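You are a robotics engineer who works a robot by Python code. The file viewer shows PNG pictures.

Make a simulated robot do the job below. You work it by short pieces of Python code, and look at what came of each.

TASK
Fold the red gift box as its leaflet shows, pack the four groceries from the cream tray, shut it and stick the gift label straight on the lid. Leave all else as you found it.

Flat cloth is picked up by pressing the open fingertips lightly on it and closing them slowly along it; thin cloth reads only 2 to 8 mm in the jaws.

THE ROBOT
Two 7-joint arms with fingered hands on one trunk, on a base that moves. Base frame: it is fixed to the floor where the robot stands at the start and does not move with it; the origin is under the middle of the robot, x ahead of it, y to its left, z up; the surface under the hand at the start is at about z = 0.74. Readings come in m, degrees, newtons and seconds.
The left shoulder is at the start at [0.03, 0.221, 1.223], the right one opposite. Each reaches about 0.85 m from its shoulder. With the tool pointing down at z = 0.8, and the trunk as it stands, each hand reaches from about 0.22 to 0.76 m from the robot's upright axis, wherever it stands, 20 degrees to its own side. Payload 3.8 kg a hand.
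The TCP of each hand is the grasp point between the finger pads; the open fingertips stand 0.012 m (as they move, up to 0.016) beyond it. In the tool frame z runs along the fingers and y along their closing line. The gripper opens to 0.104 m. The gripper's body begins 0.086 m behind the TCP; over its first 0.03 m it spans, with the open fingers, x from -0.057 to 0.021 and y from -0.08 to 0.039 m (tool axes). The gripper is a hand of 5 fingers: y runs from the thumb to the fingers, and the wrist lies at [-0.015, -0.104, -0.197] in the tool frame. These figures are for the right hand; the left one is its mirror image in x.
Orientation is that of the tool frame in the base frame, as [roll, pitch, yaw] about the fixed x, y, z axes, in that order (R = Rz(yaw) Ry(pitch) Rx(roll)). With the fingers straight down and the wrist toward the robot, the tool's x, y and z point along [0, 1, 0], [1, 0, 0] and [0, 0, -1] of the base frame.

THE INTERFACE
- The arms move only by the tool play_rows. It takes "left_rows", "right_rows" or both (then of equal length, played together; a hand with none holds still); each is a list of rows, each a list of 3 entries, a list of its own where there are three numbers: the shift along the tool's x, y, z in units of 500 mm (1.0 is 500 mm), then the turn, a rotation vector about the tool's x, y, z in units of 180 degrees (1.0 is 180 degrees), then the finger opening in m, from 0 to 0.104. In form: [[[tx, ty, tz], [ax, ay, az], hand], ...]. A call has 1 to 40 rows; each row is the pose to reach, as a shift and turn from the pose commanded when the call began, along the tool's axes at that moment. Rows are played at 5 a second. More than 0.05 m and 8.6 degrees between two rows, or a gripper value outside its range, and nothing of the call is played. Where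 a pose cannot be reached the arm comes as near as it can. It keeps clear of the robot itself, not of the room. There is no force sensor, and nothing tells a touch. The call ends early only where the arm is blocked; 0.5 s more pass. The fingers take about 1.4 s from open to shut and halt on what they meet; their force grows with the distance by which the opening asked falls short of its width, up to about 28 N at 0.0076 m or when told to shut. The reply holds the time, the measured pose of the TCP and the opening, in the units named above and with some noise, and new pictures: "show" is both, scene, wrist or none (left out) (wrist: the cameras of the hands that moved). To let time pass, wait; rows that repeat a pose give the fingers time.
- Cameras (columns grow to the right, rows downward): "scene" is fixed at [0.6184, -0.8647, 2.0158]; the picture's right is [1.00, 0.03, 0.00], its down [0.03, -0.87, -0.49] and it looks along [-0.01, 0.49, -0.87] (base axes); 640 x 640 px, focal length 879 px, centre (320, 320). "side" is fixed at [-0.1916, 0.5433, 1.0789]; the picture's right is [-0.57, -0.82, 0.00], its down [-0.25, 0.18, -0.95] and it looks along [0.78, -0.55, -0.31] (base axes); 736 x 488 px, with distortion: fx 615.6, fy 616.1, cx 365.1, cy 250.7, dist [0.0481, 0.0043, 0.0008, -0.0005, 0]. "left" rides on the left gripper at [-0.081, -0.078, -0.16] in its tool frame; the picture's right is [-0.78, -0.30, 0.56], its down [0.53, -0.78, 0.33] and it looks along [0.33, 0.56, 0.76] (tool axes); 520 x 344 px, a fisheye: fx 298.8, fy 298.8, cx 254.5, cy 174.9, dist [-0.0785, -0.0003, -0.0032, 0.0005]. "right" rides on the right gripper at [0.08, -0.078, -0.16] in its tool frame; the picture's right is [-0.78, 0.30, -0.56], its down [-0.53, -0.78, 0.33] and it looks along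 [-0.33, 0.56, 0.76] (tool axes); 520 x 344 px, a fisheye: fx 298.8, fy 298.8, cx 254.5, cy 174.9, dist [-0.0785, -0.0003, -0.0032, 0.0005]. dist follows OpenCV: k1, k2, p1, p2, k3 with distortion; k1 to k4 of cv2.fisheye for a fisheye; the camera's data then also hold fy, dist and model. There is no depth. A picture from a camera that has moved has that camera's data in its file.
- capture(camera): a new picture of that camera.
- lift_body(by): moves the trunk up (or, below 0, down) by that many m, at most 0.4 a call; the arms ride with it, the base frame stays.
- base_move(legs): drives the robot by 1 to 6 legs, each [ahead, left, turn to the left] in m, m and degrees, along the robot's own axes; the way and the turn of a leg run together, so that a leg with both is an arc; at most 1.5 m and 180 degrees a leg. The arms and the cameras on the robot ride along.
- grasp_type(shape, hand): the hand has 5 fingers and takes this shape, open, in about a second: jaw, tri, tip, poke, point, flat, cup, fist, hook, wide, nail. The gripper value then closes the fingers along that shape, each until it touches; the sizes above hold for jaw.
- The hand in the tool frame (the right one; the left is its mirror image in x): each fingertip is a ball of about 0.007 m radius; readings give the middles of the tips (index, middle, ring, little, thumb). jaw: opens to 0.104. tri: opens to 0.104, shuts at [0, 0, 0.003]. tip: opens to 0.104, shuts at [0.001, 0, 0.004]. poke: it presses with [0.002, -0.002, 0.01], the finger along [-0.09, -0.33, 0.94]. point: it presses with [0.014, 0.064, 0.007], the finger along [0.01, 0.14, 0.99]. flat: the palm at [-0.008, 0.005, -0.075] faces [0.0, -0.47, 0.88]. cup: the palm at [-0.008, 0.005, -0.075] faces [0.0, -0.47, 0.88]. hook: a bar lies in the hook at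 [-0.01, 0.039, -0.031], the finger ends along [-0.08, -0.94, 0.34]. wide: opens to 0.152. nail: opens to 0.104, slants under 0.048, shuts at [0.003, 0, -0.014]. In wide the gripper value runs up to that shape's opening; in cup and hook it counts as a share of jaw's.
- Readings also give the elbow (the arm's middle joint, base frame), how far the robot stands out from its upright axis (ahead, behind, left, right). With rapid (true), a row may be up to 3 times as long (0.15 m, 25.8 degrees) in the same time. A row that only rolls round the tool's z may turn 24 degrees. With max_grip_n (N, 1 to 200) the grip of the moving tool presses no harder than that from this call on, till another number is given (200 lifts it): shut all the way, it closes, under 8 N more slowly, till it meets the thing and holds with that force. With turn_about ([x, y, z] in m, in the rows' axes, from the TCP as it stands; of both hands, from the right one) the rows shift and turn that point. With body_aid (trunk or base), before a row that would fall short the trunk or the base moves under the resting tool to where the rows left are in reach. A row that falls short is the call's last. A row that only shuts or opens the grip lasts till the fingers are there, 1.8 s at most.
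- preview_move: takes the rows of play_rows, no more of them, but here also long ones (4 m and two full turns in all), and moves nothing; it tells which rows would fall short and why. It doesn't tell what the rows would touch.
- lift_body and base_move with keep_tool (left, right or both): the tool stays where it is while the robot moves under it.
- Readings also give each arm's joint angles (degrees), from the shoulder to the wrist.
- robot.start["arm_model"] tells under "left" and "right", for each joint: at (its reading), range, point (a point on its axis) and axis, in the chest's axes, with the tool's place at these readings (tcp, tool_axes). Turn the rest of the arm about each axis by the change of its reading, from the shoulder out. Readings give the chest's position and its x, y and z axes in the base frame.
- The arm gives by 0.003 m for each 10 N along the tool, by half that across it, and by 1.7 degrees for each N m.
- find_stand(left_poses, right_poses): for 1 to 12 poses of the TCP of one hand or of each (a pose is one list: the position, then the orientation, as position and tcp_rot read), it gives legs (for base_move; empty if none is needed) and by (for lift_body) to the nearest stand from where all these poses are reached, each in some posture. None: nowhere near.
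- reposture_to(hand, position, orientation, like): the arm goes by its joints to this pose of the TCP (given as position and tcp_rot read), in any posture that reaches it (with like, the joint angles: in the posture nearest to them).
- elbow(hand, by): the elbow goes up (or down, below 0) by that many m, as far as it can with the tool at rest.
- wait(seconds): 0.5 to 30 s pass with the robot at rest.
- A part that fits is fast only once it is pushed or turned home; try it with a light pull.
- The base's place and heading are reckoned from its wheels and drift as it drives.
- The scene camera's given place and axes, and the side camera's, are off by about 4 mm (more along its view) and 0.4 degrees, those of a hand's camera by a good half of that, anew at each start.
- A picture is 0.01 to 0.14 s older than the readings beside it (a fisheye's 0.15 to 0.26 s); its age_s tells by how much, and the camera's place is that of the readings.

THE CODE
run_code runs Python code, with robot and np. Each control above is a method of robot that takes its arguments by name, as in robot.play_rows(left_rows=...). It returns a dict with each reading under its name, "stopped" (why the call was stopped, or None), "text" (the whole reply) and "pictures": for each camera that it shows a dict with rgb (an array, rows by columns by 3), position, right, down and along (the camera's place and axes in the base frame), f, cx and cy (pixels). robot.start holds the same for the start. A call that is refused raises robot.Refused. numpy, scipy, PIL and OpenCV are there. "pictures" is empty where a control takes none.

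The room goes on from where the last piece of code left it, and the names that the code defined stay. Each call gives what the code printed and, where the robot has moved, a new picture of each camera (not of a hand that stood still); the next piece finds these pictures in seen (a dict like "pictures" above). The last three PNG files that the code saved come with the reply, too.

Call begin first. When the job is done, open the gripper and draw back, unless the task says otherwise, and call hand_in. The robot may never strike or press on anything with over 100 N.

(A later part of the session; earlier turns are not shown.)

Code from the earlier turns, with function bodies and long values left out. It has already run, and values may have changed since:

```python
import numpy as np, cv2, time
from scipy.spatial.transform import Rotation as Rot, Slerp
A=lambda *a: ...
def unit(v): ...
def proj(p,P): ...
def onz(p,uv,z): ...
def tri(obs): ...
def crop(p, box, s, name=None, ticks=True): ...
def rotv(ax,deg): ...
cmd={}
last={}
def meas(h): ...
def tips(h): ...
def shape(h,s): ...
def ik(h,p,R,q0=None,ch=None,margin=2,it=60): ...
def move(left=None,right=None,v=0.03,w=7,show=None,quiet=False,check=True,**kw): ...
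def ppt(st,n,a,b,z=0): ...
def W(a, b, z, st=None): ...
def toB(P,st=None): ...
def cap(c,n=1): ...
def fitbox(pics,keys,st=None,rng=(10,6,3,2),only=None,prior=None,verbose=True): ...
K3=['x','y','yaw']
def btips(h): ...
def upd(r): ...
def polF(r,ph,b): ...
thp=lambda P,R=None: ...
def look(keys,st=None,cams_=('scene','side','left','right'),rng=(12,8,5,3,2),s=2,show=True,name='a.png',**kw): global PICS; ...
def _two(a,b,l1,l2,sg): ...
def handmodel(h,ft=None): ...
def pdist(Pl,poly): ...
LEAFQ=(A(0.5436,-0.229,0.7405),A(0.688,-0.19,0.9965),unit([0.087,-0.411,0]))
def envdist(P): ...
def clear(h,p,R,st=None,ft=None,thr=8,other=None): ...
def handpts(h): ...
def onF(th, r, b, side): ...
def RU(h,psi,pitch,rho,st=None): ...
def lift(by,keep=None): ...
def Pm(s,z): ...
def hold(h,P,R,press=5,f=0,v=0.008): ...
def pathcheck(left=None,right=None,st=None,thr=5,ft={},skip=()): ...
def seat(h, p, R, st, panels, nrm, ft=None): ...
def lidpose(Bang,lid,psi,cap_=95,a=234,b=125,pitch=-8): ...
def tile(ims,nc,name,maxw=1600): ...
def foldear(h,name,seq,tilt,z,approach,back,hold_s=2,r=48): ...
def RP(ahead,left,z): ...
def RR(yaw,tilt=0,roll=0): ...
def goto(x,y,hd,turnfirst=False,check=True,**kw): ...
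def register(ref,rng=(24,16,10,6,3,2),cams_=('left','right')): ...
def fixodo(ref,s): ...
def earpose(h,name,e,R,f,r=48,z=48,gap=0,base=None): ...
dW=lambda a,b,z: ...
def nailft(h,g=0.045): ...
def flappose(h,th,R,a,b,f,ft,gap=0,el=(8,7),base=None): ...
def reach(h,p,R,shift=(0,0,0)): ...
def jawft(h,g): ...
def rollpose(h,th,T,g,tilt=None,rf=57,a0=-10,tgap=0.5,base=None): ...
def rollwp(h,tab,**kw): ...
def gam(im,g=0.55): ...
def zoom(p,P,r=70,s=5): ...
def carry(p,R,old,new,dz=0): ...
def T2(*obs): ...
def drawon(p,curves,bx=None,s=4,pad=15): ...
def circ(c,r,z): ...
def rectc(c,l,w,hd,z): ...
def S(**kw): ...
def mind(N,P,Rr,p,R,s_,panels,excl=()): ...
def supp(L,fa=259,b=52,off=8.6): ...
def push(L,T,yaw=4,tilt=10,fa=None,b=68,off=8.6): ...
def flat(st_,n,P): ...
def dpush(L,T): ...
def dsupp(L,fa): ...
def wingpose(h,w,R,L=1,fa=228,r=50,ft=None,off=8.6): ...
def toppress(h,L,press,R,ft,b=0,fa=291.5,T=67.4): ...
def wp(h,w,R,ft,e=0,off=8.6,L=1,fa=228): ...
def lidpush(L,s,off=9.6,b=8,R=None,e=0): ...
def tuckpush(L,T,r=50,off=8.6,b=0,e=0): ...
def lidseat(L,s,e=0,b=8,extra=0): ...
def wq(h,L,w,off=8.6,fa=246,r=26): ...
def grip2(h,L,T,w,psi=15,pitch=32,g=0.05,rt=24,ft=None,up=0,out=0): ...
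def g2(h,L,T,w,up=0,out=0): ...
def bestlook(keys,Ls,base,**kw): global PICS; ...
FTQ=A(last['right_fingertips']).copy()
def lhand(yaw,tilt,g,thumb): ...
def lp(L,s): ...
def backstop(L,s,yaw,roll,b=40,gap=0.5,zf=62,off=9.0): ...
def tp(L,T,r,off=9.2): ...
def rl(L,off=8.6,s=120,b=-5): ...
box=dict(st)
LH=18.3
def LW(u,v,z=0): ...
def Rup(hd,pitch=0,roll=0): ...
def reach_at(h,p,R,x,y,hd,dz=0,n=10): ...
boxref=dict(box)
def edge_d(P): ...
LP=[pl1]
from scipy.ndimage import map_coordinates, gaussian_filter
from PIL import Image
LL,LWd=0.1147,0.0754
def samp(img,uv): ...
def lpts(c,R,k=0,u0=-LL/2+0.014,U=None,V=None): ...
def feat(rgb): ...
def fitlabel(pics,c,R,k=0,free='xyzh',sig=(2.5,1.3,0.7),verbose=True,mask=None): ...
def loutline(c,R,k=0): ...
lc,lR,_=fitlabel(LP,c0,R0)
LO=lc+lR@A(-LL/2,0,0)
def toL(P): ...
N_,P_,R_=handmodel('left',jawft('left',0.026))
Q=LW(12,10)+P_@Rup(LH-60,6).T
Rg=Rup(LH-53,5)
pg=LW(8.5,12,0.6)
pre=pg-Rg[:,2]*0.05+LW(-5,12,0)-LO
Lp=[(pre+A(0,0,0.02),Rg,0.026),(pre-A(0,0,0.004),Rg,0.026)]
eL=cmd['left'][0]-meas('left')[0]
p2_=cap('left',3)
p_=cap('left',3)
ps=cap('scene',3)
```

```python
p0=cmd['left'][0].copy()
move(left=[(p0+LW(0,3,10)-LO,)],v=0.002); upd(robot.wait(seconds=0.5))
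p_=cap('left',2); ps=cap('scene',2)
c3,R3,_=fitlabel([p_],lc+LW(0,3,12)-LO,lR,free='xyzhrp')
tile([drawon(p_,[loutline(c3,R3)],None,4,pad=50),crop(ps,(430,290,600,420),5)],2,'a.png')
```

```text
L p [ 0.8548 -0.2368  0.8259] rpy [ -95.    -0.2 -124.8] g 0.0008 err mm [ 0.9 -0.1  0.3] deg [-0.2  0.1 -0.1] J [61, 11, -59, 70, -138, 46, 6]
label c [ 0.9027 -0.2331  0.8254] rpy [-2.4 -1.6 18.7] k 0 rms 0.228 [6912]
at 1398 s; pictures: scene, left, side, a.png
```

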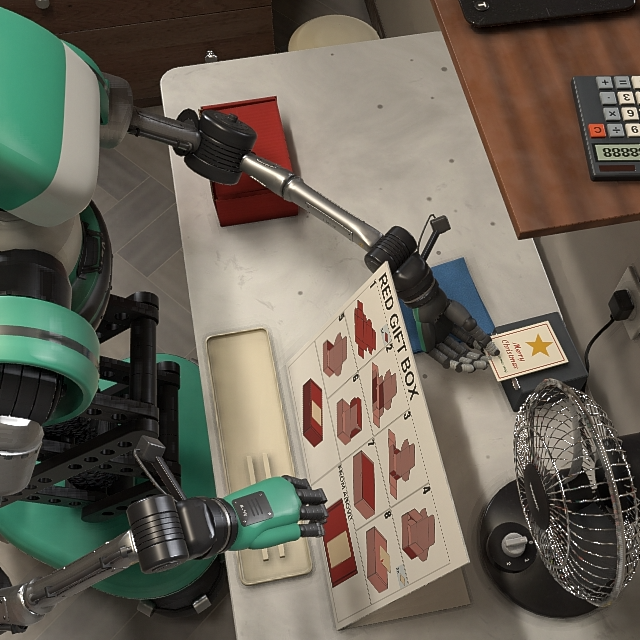

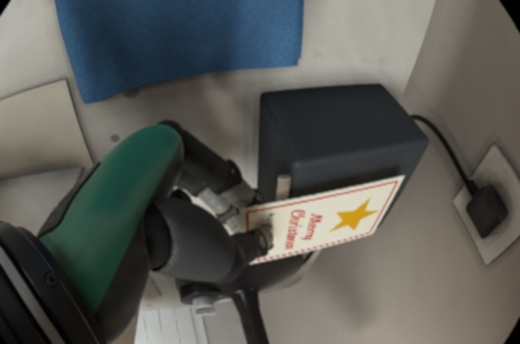

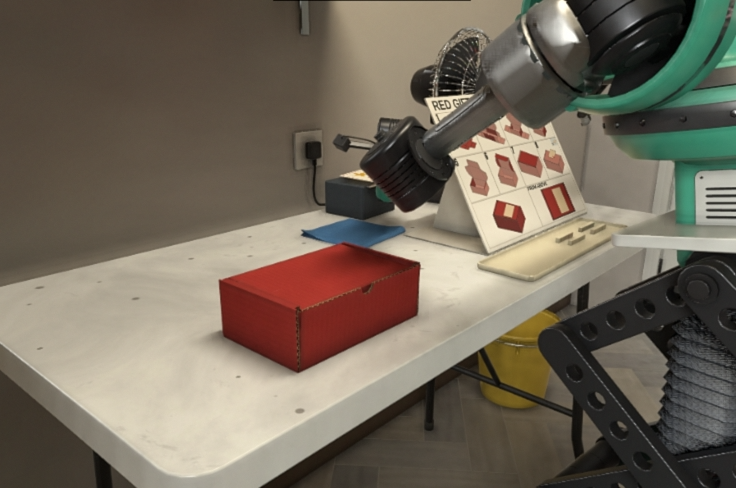

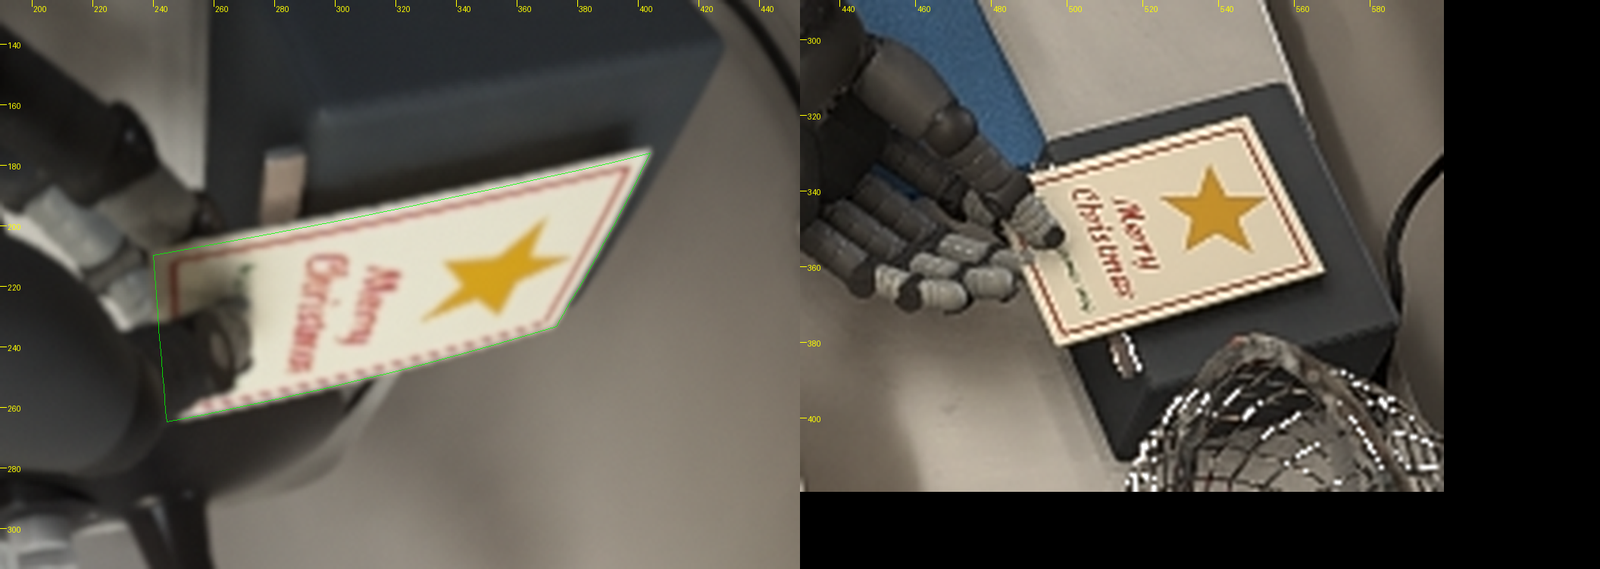

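```python
pm,Rm=meas('left'); LC_H=Rm.T@(c3-pm); LR_H=Rm.T@R3; print(np.round(LC_H*1000,1),np.round(LR_H,3))
Lp=[(p0+LW(-5,40,22)-LO,),(p0+LW(-30,130,60)-LO,),(A(0.68,0.02,0.95),)]
pathcheck(left=Lp,thr=40)
move(left=Lp,v=0.012); upd(robot.wait(seconds=0.8))
def inhand(cams=('left',),free='xyzhrp',show=True):
    pm,Rm=meas('left'); pics=[cap(c,3) for c in cams]
    c,R,k=fitlabel(pics,pm+Rm@LC_H,Rm@LR_H,free=free)
    print('in hand',np.round(Rm.T@(c-pm)*1000,1),np.round(np.degrees(Rot.from_matrix(LR_H.T@Rm.T@R).as_rotvec()),1))
    if show: tile([drawon(p,[loutline(c,R,k)],None,4,pad=40) for p in pics],2,'a.png')
    return c,R,k,pics
c,R,k,pics=inhand(('left',)); inhand(('left',),free='xyzhrpk'); inhand(('scene',),free='xyh');
tile([drawon(p,[loutline(c,R,k)],None,4,pad=40) for p in pics+[cap('scene',2),cap('side',2)]],2,'a.png')
```

```text
[-30.2  -2.9  37.1] [[-0.802 -0.598 -0.   ]
 [-0.082  0.11  -0.991]
 [ 0.592 -0.794 -0.137]]
check left {'leaflet': (31, 'flange+31', '1/43')}
L p [0.6811 0.0191 0.9506] rpy [ -94.9   -0.2 -124.6] g 0.0001 err mm [ 1.1 -0.9  0.6] deg [-0.2  0.   0.1] J [42, 74, -36, 123, -102, 47, -1]
label c [0.7284 0.0238 0.9504] rpy [-2.5 -1.5 18.7] k 0 rms 0.219 [6904]
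in hand [-30.7  -3.2  36.3] [0.  0.2 0.1]
label c [0.7283 0.0238 0.9504] rpy [-2.5 -1.5 18.7] k 0.0 rms 0.219 [6903]
in hand [-30.7  -3.2  36.3] [0.  0.2 0.1]
label c [0.7307 0.0286 0.95  ] rpy [-2.5 -1.6 18.5] k 0 rms 0.165 [7525]
in hand [-35.9  -2.8  35.5] [ 0.  -0.  -0.1]
at 1405 s; pictures: scene, left, side, a.png
```

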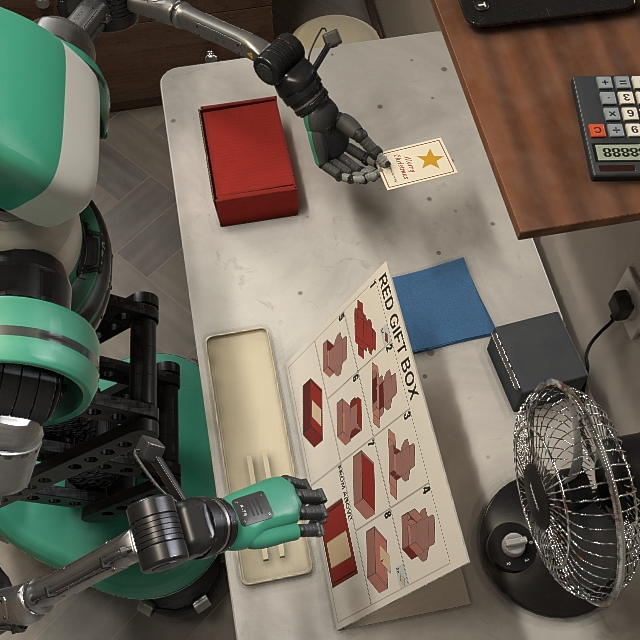

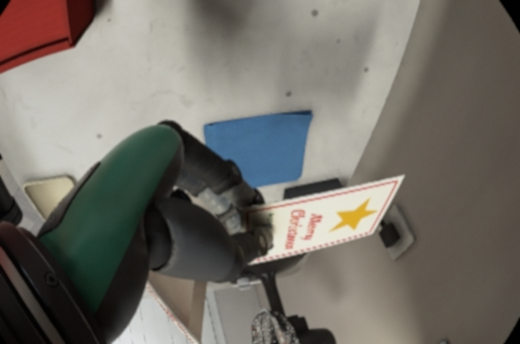

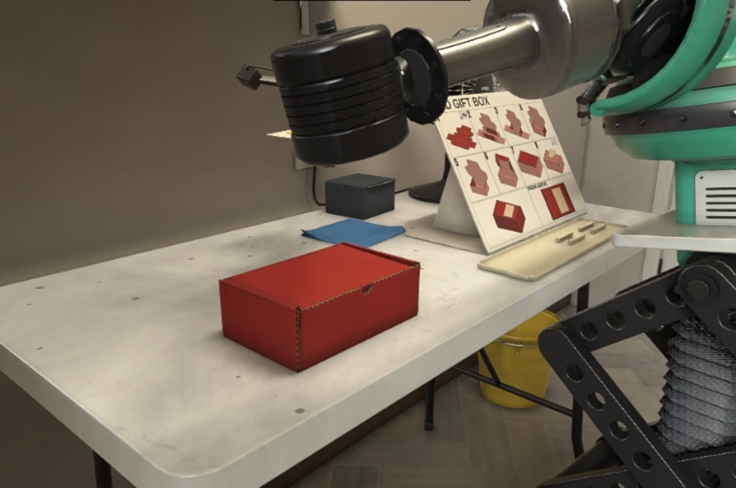

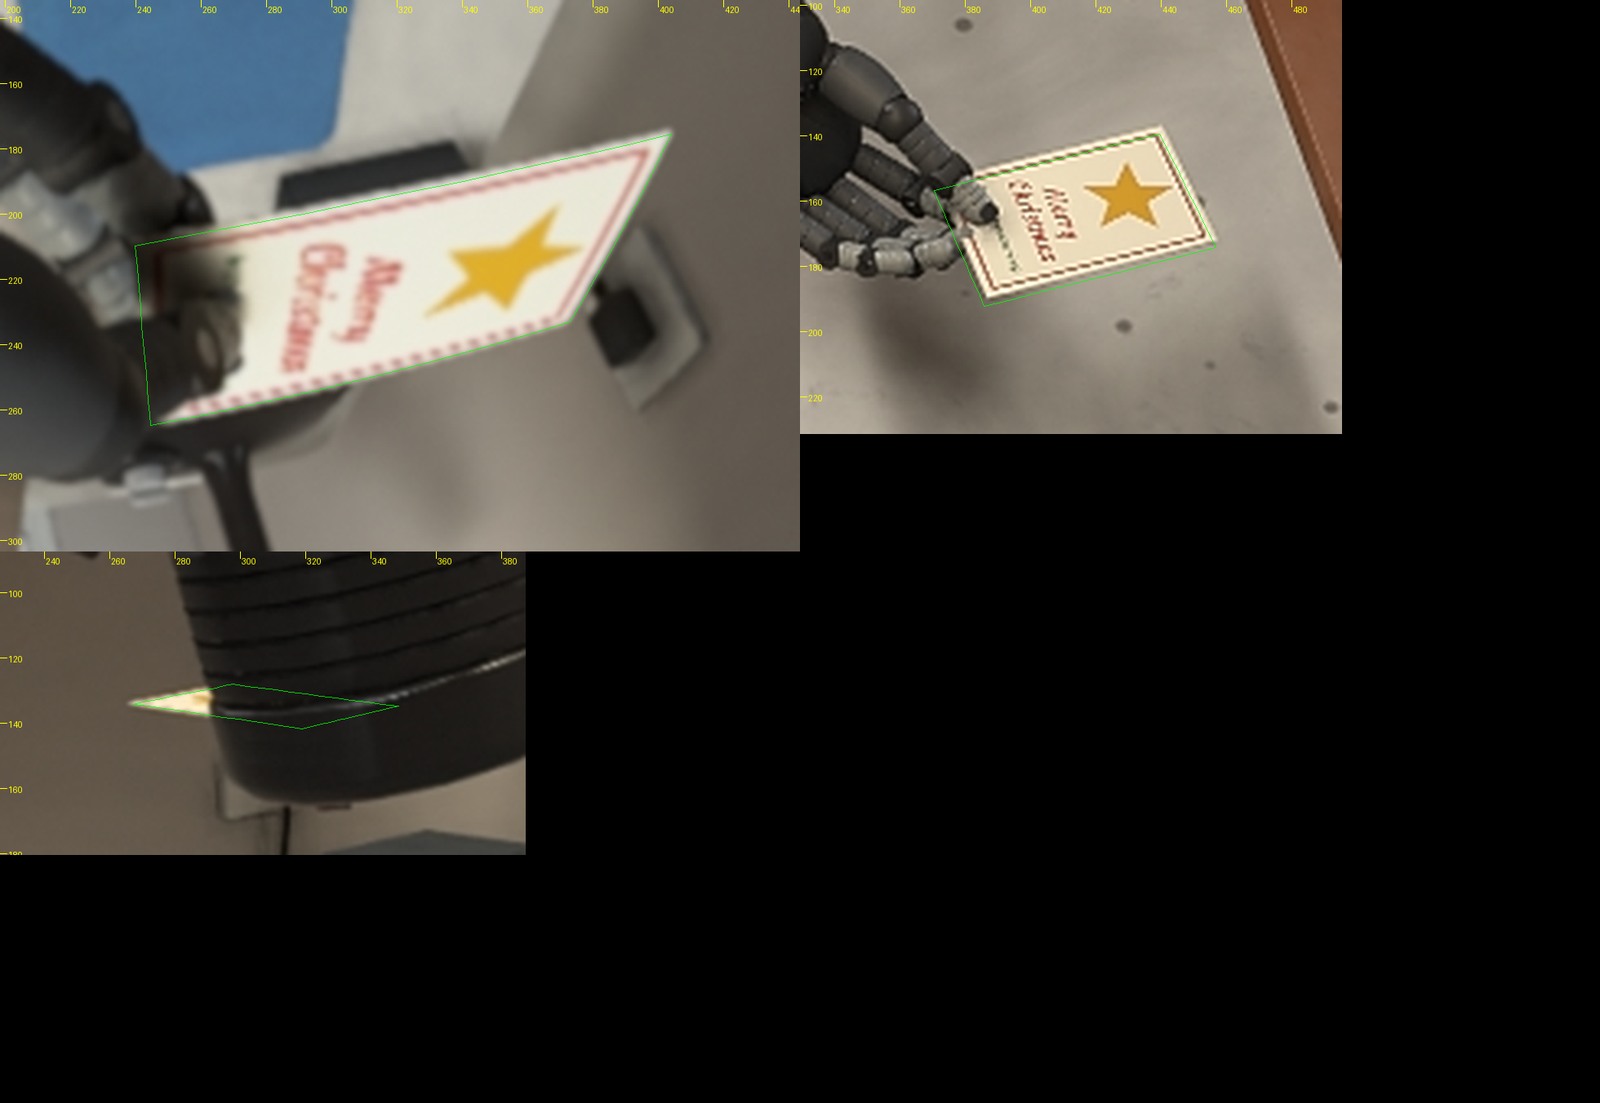

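```python
pm,Rm=meas('left'); LC_H=Rm.T@(c-pm); LR_H=Rm.T@R
pr_=cap('right',6)
o_,t_,d_=LEAFQ; e2=unit(t_-o_); e1=unit(d_-np.dot(d_,e2)*e2)
def leafrect(p,x0,x1,y0,y1,res):
    X,Y=np.meshgrid(np.arange(x0,x1,res),np.arange(y1,y0,-res)); P=o_+X.reshape(-1,1)*e1+Y.reshape(-1,1)*e2
    return np.uint8(samp(p['rgb'].astype(float),proj(p,P)).reshape(X.shape+(3,)))
im=leafrect(pr_,-0.01,0.43,-0.01,0.2,0.0003); Image.fromarray(im).save('a.png'); print(im.shape)
```

```text
(701, 1467, 3)
at 1405 s; pictures: a.png
```

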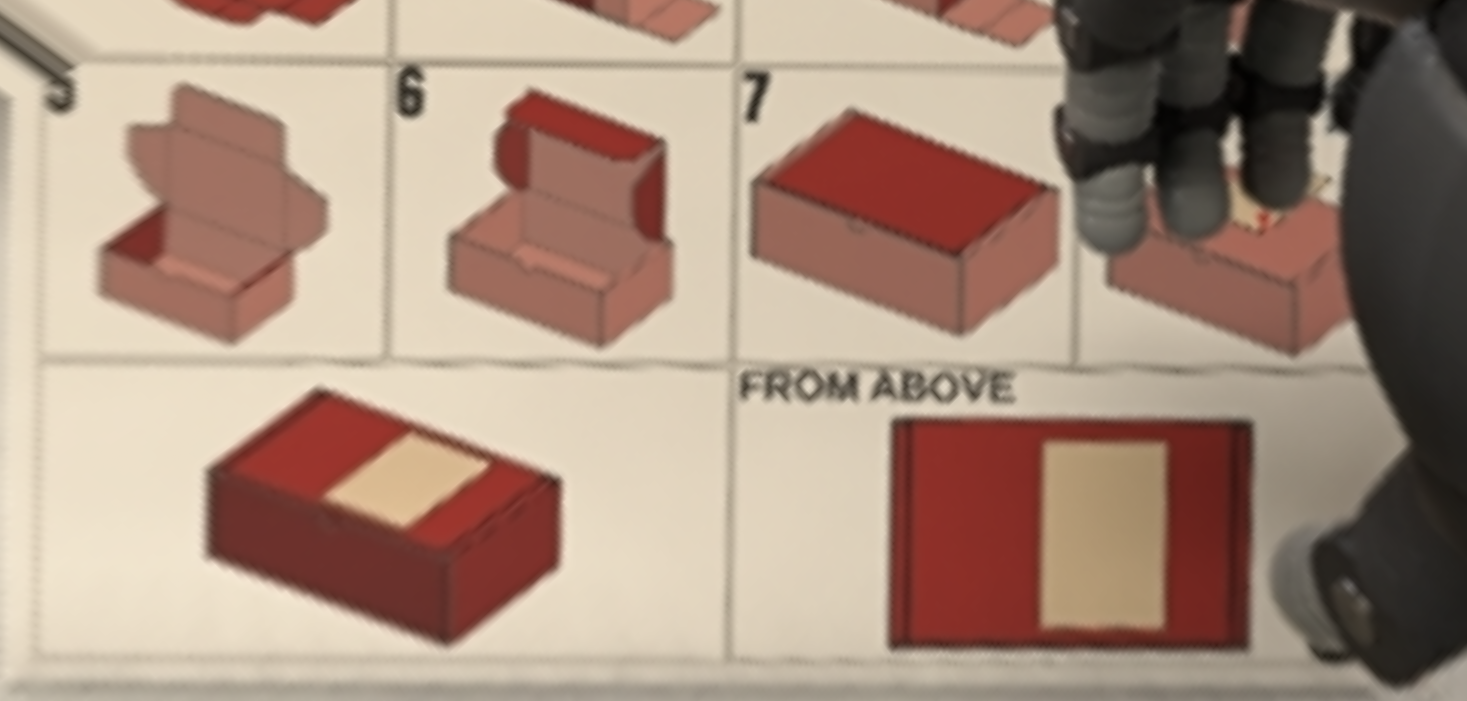

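```python
FTG=A(last['left_fingertips']).copy(); print(np.round(FTG,4))
box['lid']=92.5
def lidz(a): return toB(ppt(box,'lid',144+71-a,0,-1.6))[2]
print(lidz(58),lidz(0),lidz(-56))
def place(tilt,dz=0,a=1.5,b=-20,da=0):
    Rl=rotv([0,0,1],box['yaw'])@rotv([0,1,0],tilt+1e-9); far=W(a+LL*500+da,b,lidz(58)+dz); c=far-Rl@A(LL/2,0,0)
    R=Rl@LR_H.T; return c-R@LC_H,R
for tilt in (10,14,18,22):
    p,R=place(tilt); print(tilt,np.round(toB(p)),np.round(toB(p+R@A(0.015,-0.104,-0.197))),clear('left',p,R,box,FTG,thr=25),'| open',clear('left',p,R,box,jawft('left',0.012),thr=12))
X,Y,H=last['robot x, y, heading']
def reach_like(h,p,R,x,y,hd,dz,like):
    Rz=rotv([0,0,1],H-hd+1e-9); q,e=ik(h,Rz@(A(p)-A(x,y,dz))+A(X,Y,0),Rz@R,A(like,)*1.0); return np.round(q).astype(int).tolist(),round(float(e),4)
p,R=place(17)
Rpin=RU('right',10,50,0); ppin=W(50,-20,85)-Rpin@FTQ[0]
for x,y,hd,dz in [(-0.12,0.12,7,0),(-0.12,0.12,7,0.08),(-0.1,0.05,7,0),(-0.12,0.05,12,0.05),(-0.08,0.1,12,0.05)]:
    print(x,y,hd,dz,reach_like('left',p,R,x,y,hd,dz,[42,74,-36,123,-102,47,-1]),reach_like('right',ppin,Rpin,x,y,hd,dz,[45,56,-64,88,130,-34,-16]))
```

```text
[[-0.0066  0.0064  0.0043]
 [ 0.0115  0.0067  0.0027]
 [ 0.0265  0.0019  0.0006]
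 [ 0.043   0.004  -0.0116]
 [-0.0004 -0.0037  0.0013]]
77.3883137563336 76.0724484101243 74.80195773102562
10 [-43.  -9.  97.] [-139.  127.  246.] F:middle2-8,middle1-5,index1-1 | lid:middle2-4,middletip-2,index1+2 | T:middle2-4,middletip-2,index1+2 | open F:middle2-7,index1-5,middle1-4 | lid:middle2-9,middletip-8,index1-6 | T:middle2-8,middletip-7,index1-5
14 [-41.  -9. 104.] [-127.  127.  259.] F:middle1-1,middle2+0,index1+8 | lid:middle2+4,middletip+6,middle1+7 | T:middle2+4,middle1+7,middletip+7 | open F:middle2-4,middle1-3,ring2+2 | lid:middle2+0,index2+1,middletip+1 | T:middle2+0,middletip+1,index1+3
18 [-39.  -9. 111.] [-114.  127.  272.] F:middle1+7,middle2+8,middletip+16 | lid:middle1+13,middle2+13,middletip+15 | T:middle1+13,middle2+13,middletip+15 | open F:middle1+4,middle2+5,middletip+11 | lid:index2+8,middle2+8,indextip+9 | T:middle2+8,middletip+9,index1+11
22 [-37.  -9. 118.] [-100.  127.  283.] F:middle1+16,middle2+17,middletip+24 | lid:middle1+21,middle2+21,middletip+23 | T:middle1+21,middle2+21,middletip+23 | open 
-0.12 0.12 7 0 ([54, 31, -55, 107, -122, 69, 17], 0.0) ([66, 51, -77, 107, 40, -35, 88], 0.0)
-0.12 0.12 7 0.08 ([47, 30, -58, 100, -127, 60, 11], 0.0) ([51, 44, -68, 97, 33, -30, 81], 0.0002)
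-0.1 0.05 7 0 ([49, 44, -51, 114, -115, 66, 11], 0.0) ([60, 39, -71, 106, 30, -45, 92], 0.0)
-0.12 0.05 12 0.05 ([50, 33, -56, 100, -117, 63, 3], 0.0) ([51, 41, -65, 101, 26, -39, 90], 0.0001)
-0.08 0.1 12 0.05 ([48, 31, -59, 108, -126, 64, 13], 0.0) ([41, 52, -60, 113, 24, -38, 91], 0.0001)
at 1405 s; pictures: none, as the robot has not moved
```

```python
goto(-0.02,-0.24,7.3); lift(0.05); goto(-0.10,0.10,10)
upd(robot.wait(seconds=0.7))
c,R,k,pics=inhand(('left',),show=False)
print(last['left_elbow'],last['right_elbow'])
s=register(boxref)
```

```text
None [] [-0.0149 -0.2397  6.9354]
None [] [-0.249, 0.207]
L p [0.5019 0.0204 1.0004] rpy [ -94.9   -0.2 -124.8] g 0.0001 err mm [0. 0. 0.] deg [0. 0. 0.] J [35, 67, -31, 119, -104, 52, -4]
R p [ 0.3752 -0.5431  0.9993] rpy [170.2  -0.1 117.1] g 0.0504 err mm [0. 0. 0.] deg [0. 0. 0.] J [-17, 38, 50, 141, 73, -86, -10]
None [] [-0.1042  0.1005 10.5354]
label c [0.4476 0.3941 1.0011] rpy [-2.6 -1.5 21.8] k 0 rms 0.224 [6921]
in hand [-31.5  -4.4  39.8] [-0.1  0.  -0.1]
[-0.0696  0.6024  1.0764] [-0.0545 -0.3128  0.9644]
fit {'x': 0.4472, 'y': 0.164, 'yaw': 13.2} n [107, 450] med 0.46
fit {'x': 0.4446, 'y': 0.1619, 'yaw': 12.2} n [106] med 0.53
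fit {'x': 0.4478, 'y': 0.1649, 'yaw': 12.7} n [456] med 0.45
at 1412 s; pictures: scene, right, left, side, b.png
```

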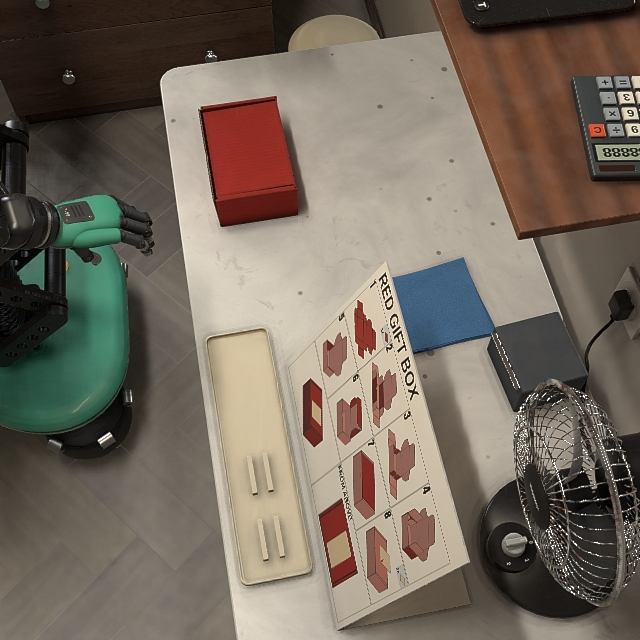

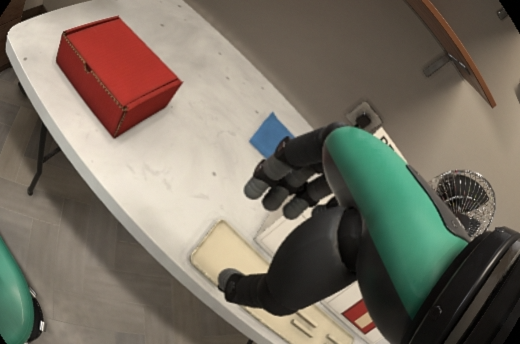

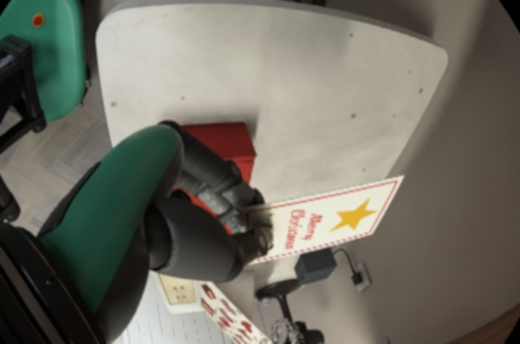

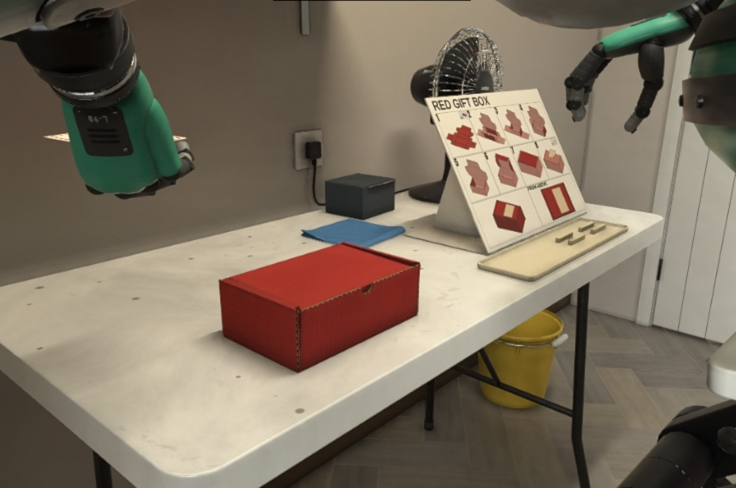

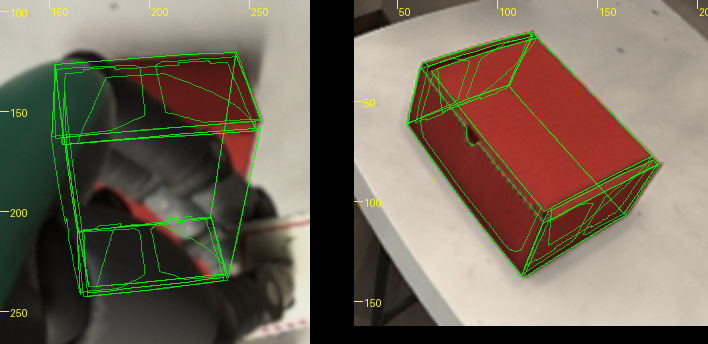

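```python
p,R=place(17,dz=25)
Lp=[(place(5,dz=120,b=60)[0],place(5)[1]),(place(17,dz=60)[0],R),(p,R)]
pathcheck(left=Lp,ft={'left':FTG},thr=20)
move(left=Lp,v=0.015,w=4)
shape('right','point')
Rpin=RU('right',5,45,0)
Rp=[(W(-60,-260,220),RU('right',15,45,0)),(W(50,-150,160)-Rpin@FTQ[0],Rpin)]
pathcheck(right=Rp,ft={'right':FTQ},thr=25)
move(right=Rp)
upd(robot.wait(seconds=0.8))
st=look(K3,box,rng=(5,4,3,2),show=False)
pm,Rm=meas('left')
def lrep(c,R,s_):
    o=W(0,0,0,s_); Rb=rotv([0,0,1],s_['yaw']); P=(lpts(c,R,U=A(LL/2,LL/2,0),V=A(LWd/2,-LWd/2,0))-o)@Rb*1000
    print(' far corners',np.round(P[:2],1).tolist(),'centre',np.round(P[2],1),'rpy',np.round(Rot.from_matrix(Rb.T@R).as_euler('xyz',degrees=True),1))
c,R,k=fitlabel([PICS[0],PICS[2],PICS[3]],pm+Rm@LC_H,Rm@LR_H,free='xyzhrp'); lrep(c,R,st)
for i in (0,2,3):
    s_=fitbox([PICS[i]],K3,st,rng=(3,2),verbose=False); c1,R1,_=fitlabel([PICS[i]],c,R,free='xyh',verbose=False); lrep(c1,R1,s_)
tile([drawon(p,[loutline(c,R,k)],None,3,pad=60) for p in PICS],2,'a.png')
```

```text
check left {}
L p [0.4123 0.1463 0.8738] rpy [-107.9  -13.6 -129.5] g 0.0001 err mm [ 0.   0.6 -1. ] deg [-0.3 -0.1  0.1] J [47, 28, -54, 102, -122, 67, 9]
check right {}
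R p [0.4706 0.0108 0.8911] rpy [179.8 -45.   98. ] g 0.0002 err mm [-0.1  0.1  0.4] deg [ 0.  -0.1  0.2] J [18, 29, -2, 101, 62, -63, 24]
fit {'x': 0.4464, 'y': 0.1646, 'yaw': 13.8} n [240, 254, 134, 323] med 0.56
label c [0.4609 0.1455 0.8576] rpy [ 0.  17.7 13.8] k 0 rms 0.367 [7179, 6882, 7322]
 far corners [[64.1, 15.7, 99.7], [64.2, -59.7, 99.7]] centre [  9.5 -22.  117.1] rpy [ 0.  17.7  0. ]
 far corners [[65.5, 19.2, 99.5], [65.8, -56.2, 99.8]] centre [ 11.  -18.6 117.1] rpy [-0.2 17.7  0.1]
 far corners [[66.4, 15.2, 99.6], [66.5, -60.2, 99.7]] centre [ 11.8 -22.5 117.1] rpy [-0.1 17.7  0. ]
 far corners [[65.1, 18.2, 99.5], [64.7, -57.2, 99.8]] centre [ 10.3 -19.1 117.1] rpy [-0.2 17.7 -0.4]
at 1423 s; pictures: scene, right, left, side, a.png
```

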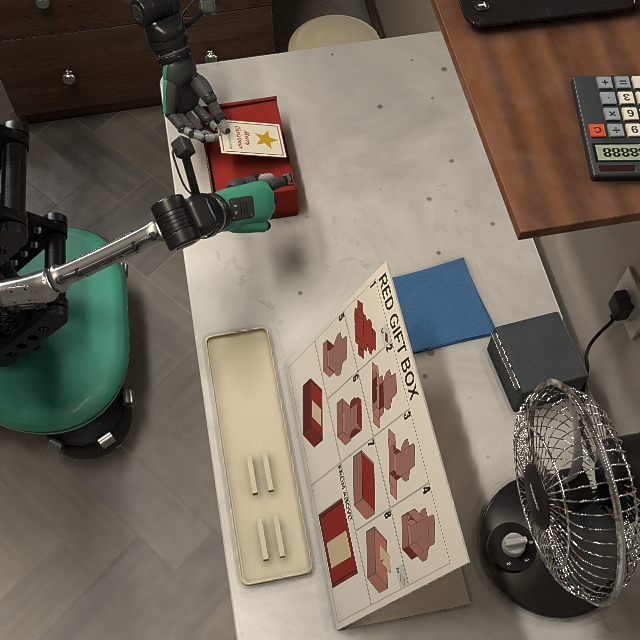

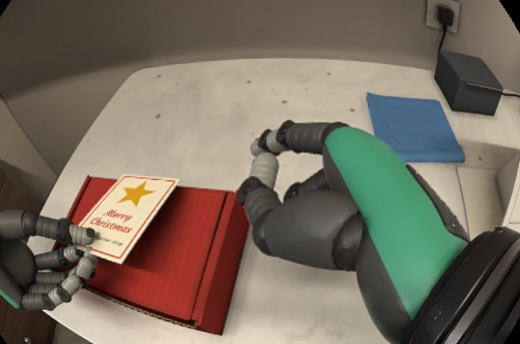

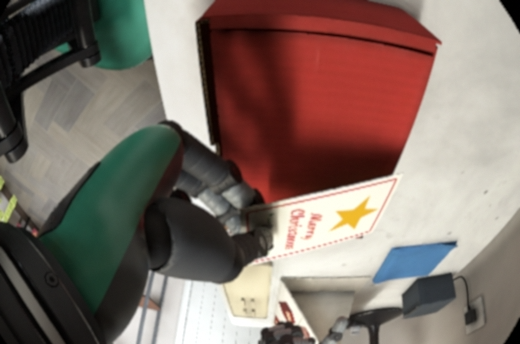

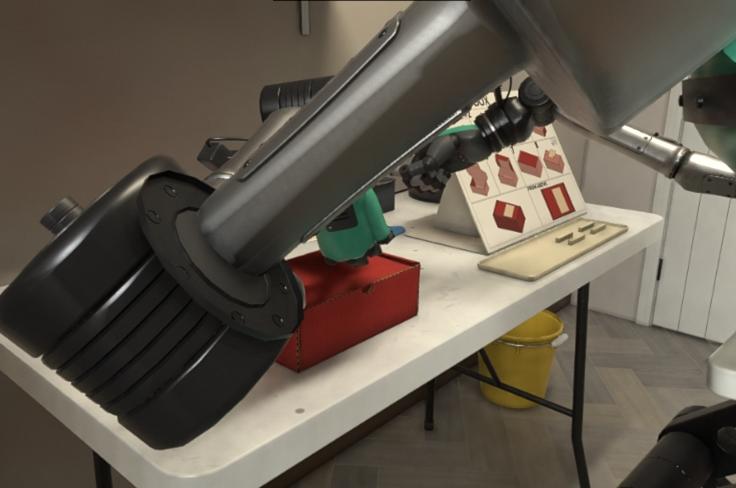

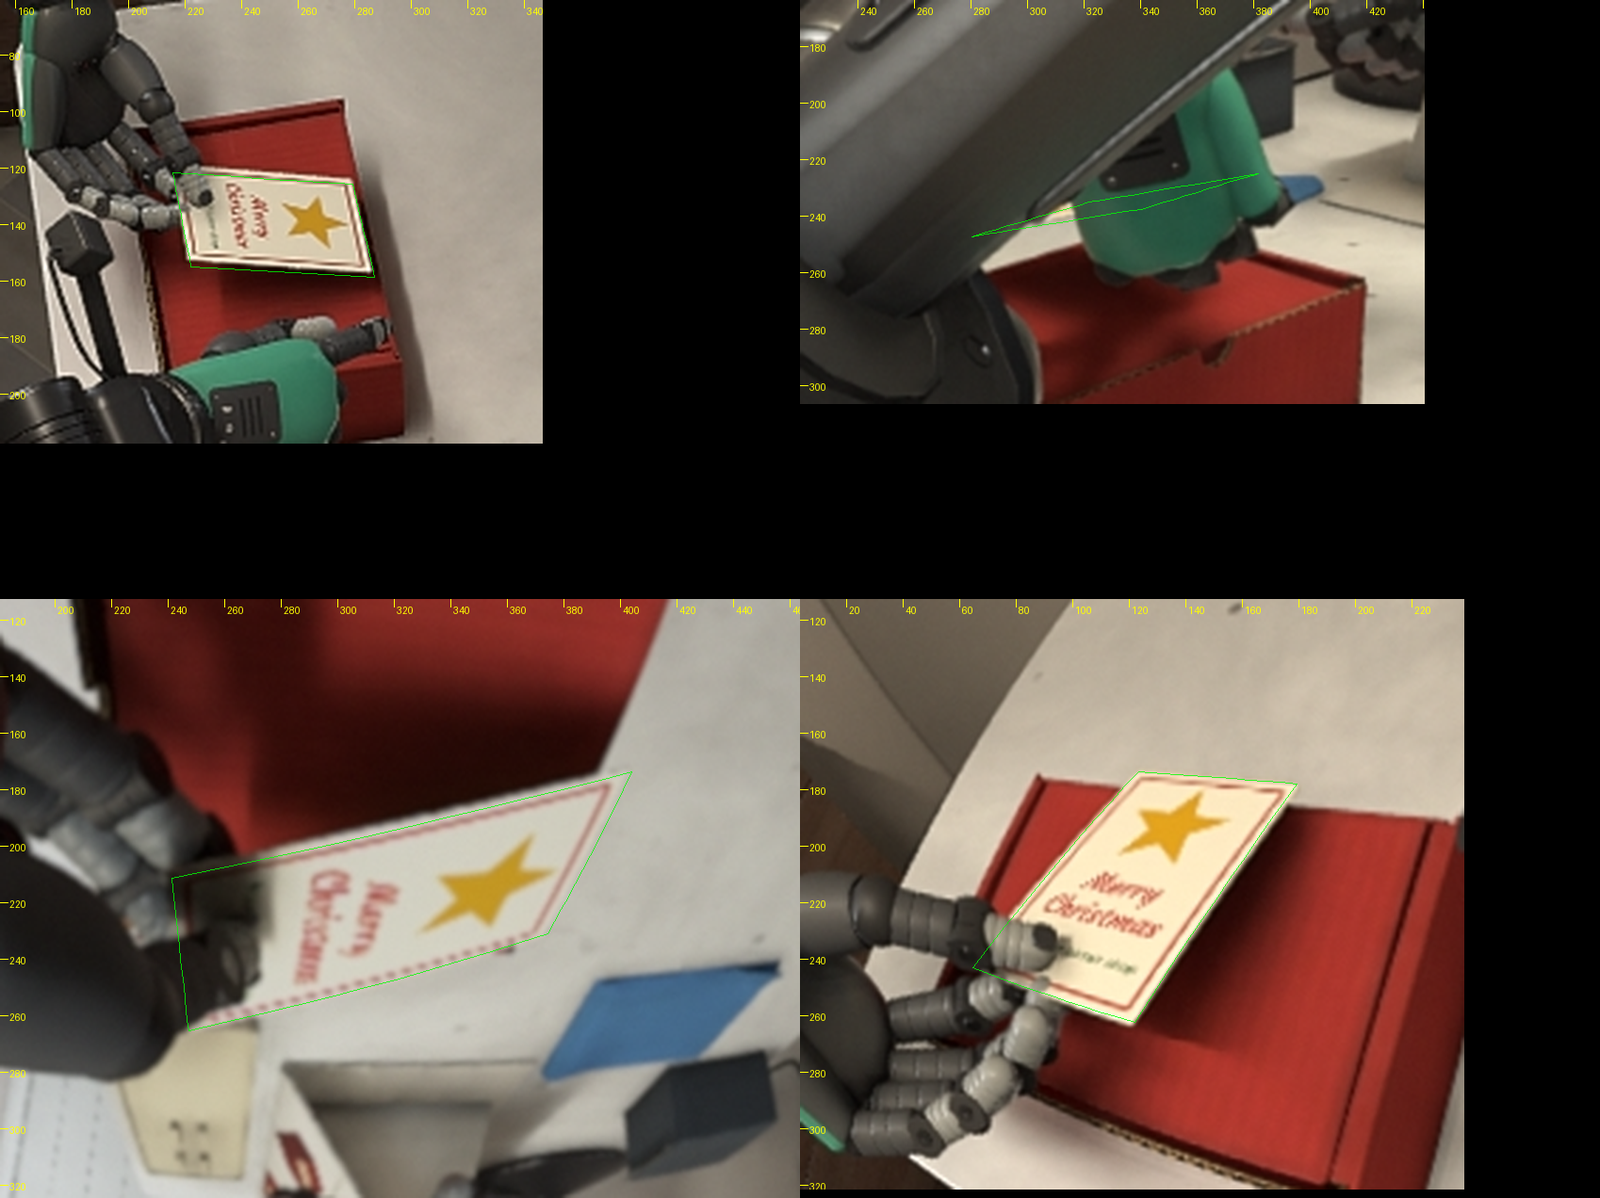

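```python
move(left=[(cmd['left'][0]+dW(-6,0,-17),)],v=0.004)
upd(robot.wait(seconds=0.8))
PICS=[cap(c_,4) for c_ in ('scene','left','right')]
pm,Rm=meas('left')
c,R,k=fitlabel(PICS,pm+Rm@LC_H,Rm@LR_H,free='xyzhrp'); lrep(c,R,box)
def lidrect(p,z=77.6,res=0.4,s_=None):
    a_,b_=np.meshgrid(np.arange(95,-95,-res),np.arange(130,-130,-res),indexing='ij'); s_=s_ or box
    P=W(0,0,0,s_)+np.stack([a_.ravel(),b_.ravel(),0*a_.ravel()+z],1)@rotv([0,0,1],s_['yaw']).T/1000
    return np.uint8(samp(p['rgb'].astype(float),proj(p,P)).reshape(a_.shape+(3,)))
def lidedges(im,res=0.4,cols=None):
    f=im.astype(float); red=(f[...,0]-f[...,1])/(f.sum(2)+10); red=gaussian_filter(red,1)
    out=[]
    for b in cols:
        j=int((130-b)/res); col=red[:,j-3:j+4].mean(1); i=np.argmax(col>0.17); i=i-1+(0.17-col[i-1])/(col[i]-col[i-1]); out.append((b,round(95-i*res,1)))
    return out
ims=[lidrect(p) for p in PICS]
for im,p in zip(ims,PICS):
    e=lidedges(im,cols=(90,70,50,-85,-95)); print(e)
    c1,R1,_=fitlabel([p],c,R,free='xyh',verbose=False); lrep(c1,R1,box)
Image.fromarray(np.hstack(ims)).save('a.png')
```

```text
L p [0.4077 0.1459 0.856 ] rpy [-107.8  -13.5 -129.5] g 0.0001 err mm [ 1.3  1.6 -1.8] deg [-0.3 -0.2  0.1] J [45, 28, -55, 102, -124, 65, 8]
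label c [0.455  0.1441 0.8412] rpy [ 0.6 18.4 14. ] k 0 rms 0.409 [7101, 6912, 7338]
 far corners [[55.1, 19.0, 82.9], [56.6, -56.4, 82.2]] centre [  1.5 -20.  100.7] rpy [ 0.6 18.4  1.4]
[(90, np.float64(67.1)), (70, np.float64(67.4)), (50, np.float64(68.0)), (-85, np.float64(70.6)), (-95, np.float64(71.4))]
 far corners [[55.9, 22.7, 82.8], [56.8, -52.7, 82.3]] centre [  2.  -15.8 100.7] rpy [ 0.4 18.4  0.8]
[(90, np.float64(64.0)), (70, np.float64(64.2)), (50, np.float64(64.3)), (-85, np.float64(65.1)), (-95, np.float64(64.9))]
 far corners [[54.7, 17.4, 82.7], [54.8, -58.0, 82.4]] centre [  0.4 -20.4 100.7] rpy [ 0.2 18.4  0.1]
[(90, np.float64(66.6)), (70, np.float64(66.7)), (50, np.float64(66.9)), (-85, np.float64(68.0)), (-95, np.float64(68.3))]
 far corners [[56.3, 17.4, 82.8], [57.2, -58.0, 82.3]] centre [  2.3 -21.1 100.7] rpy [ 0.4 18.4  0.8]
at 1425 s; pictures: scene, left, side, a.png
```

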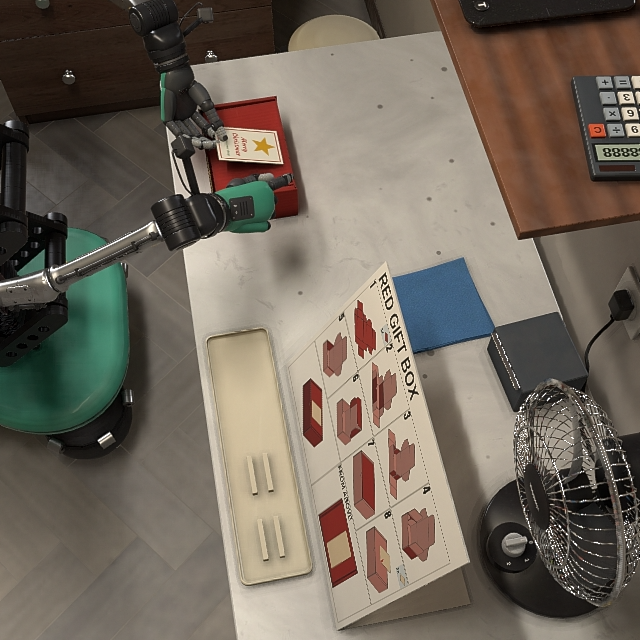

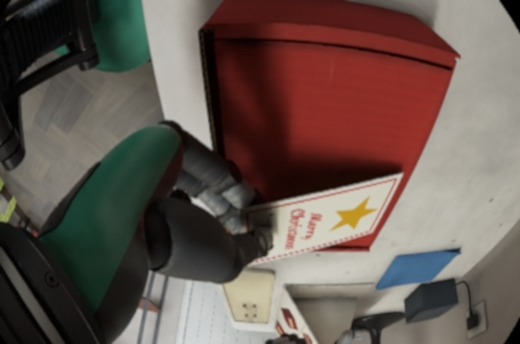

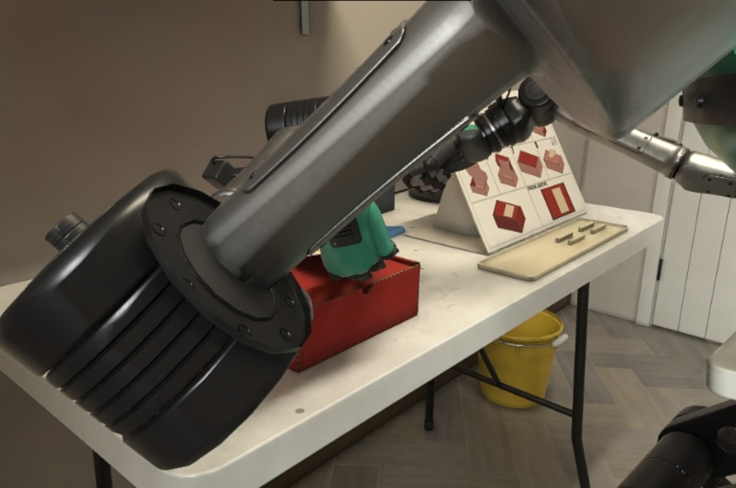

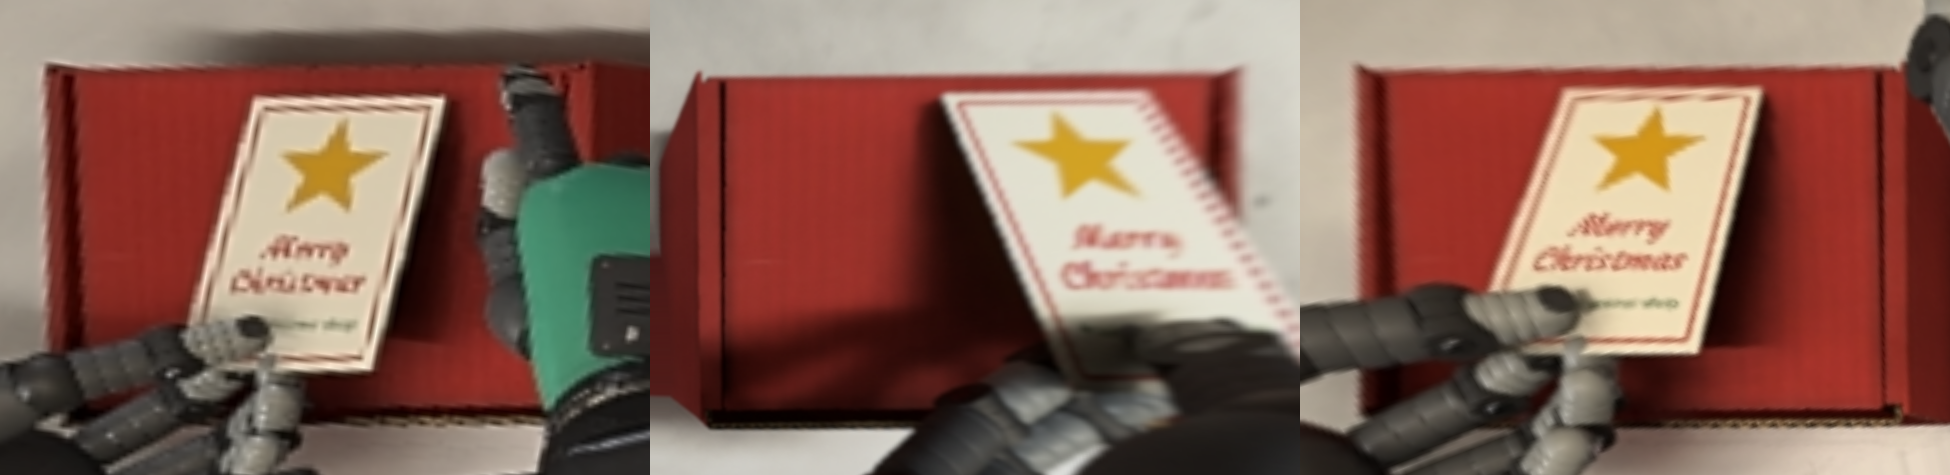

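```python
move(left=[(cmd['left'][0]+dW(-2,-0.7,0),)],v=0.002)
move(left=[(cmd['left'][0]+dW(0,0,-4.5),)],v=0.0015)
FTQ=A(last['right_fingertips']).copy()
def pin(z,a=44,b=-21): return (W(a,b,z)-Rpin@FTQ[0],Rpin)
Rp=[pin(130,b=-70),pin(112),pin(98)]
pathcheck(right=Rp+[pin(86)],ft={'right':FTQ},thr=20)
move(right=Rp,v=0.012)
upd(robot.wait(seconds=0.8))
PICS=[cap(c_,4) for c_ in ('scene','left','right')]
pm,Rm=meas('left')
c,R,k=fitlabel(PICS,pm+Rm@LC_H,Rm@LR_H,free='xyzhrp'); lrep(c,R,box)
print(btips('right')[0],np.round((tips('right')[0]-c)@R*1000,1))
Image.fromarray(np.hstack([lidrect(p) for p in PICS])).save('a.png')
```

```text
L p [0.405 0.144 0.859] rpy [-107.8  -13.5 -129.5] g 0.0001 err mm [0.4 0.8 1.2] deg [-0.3 -0.2  0.1] J [45, 28, -55, 102, -124, 65, 9]
L p [0.4061 0.1445 0.8539] rpy [-108.   -13.6 -129.3] g 0.0001 err mm [1.5 1.3 0.6] deg [-0.2  0.   0.3] J [45, 28, -56, 102, -124, 64, 8]
check right {'SR': (0, 'little1+0,little2+7,littletip+13', '22/22'), 'MR': (-5, 'little1-5,little2+0,littletip+8', '22/22'), 'IR': (-5, 'little1-5,little2+0,littletip+8', '22/22'), 'lid': (-10, 'little1-10,little2-9,ring1-4', '22/22'), 'WR': (-5, 'little1-5,little2-4,littletip+7', '22/22'), 'FR': (11, 'little1+11,little2+12,littletip+14', '22/22'), 'BR': (12, 'little1+12,little2+13', '22/22'), 'otherhand': (18, 'th1+18', '21/22')}
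R p [0.4369 0.1334 0.8289] rpy [179.8 -45.   97.9] g 0.0002 err mm [ 0.6 -0.5  0.3] deg [ 0.  -0.1  0.1] J [16, 18, -15, 101, 43, -54, 32]
label c [0.4531 0.1424 0.8392] rpy [ 0.1 19.7 11.1] k 0 rms 0.789 [2204, 3550, 3379]
 far corners [[54.3, 15.0, 79.5], [52.2, -60.4, 79.3]] centre [ -0.7 -21.3  98.7] rpy [ 0.1 19.7 -1.5]
[ 44.4 -21.7  98.7] [42.5  0.8 15.2]
at 1430 s; pictures: scene, right, left, side, a.png
```

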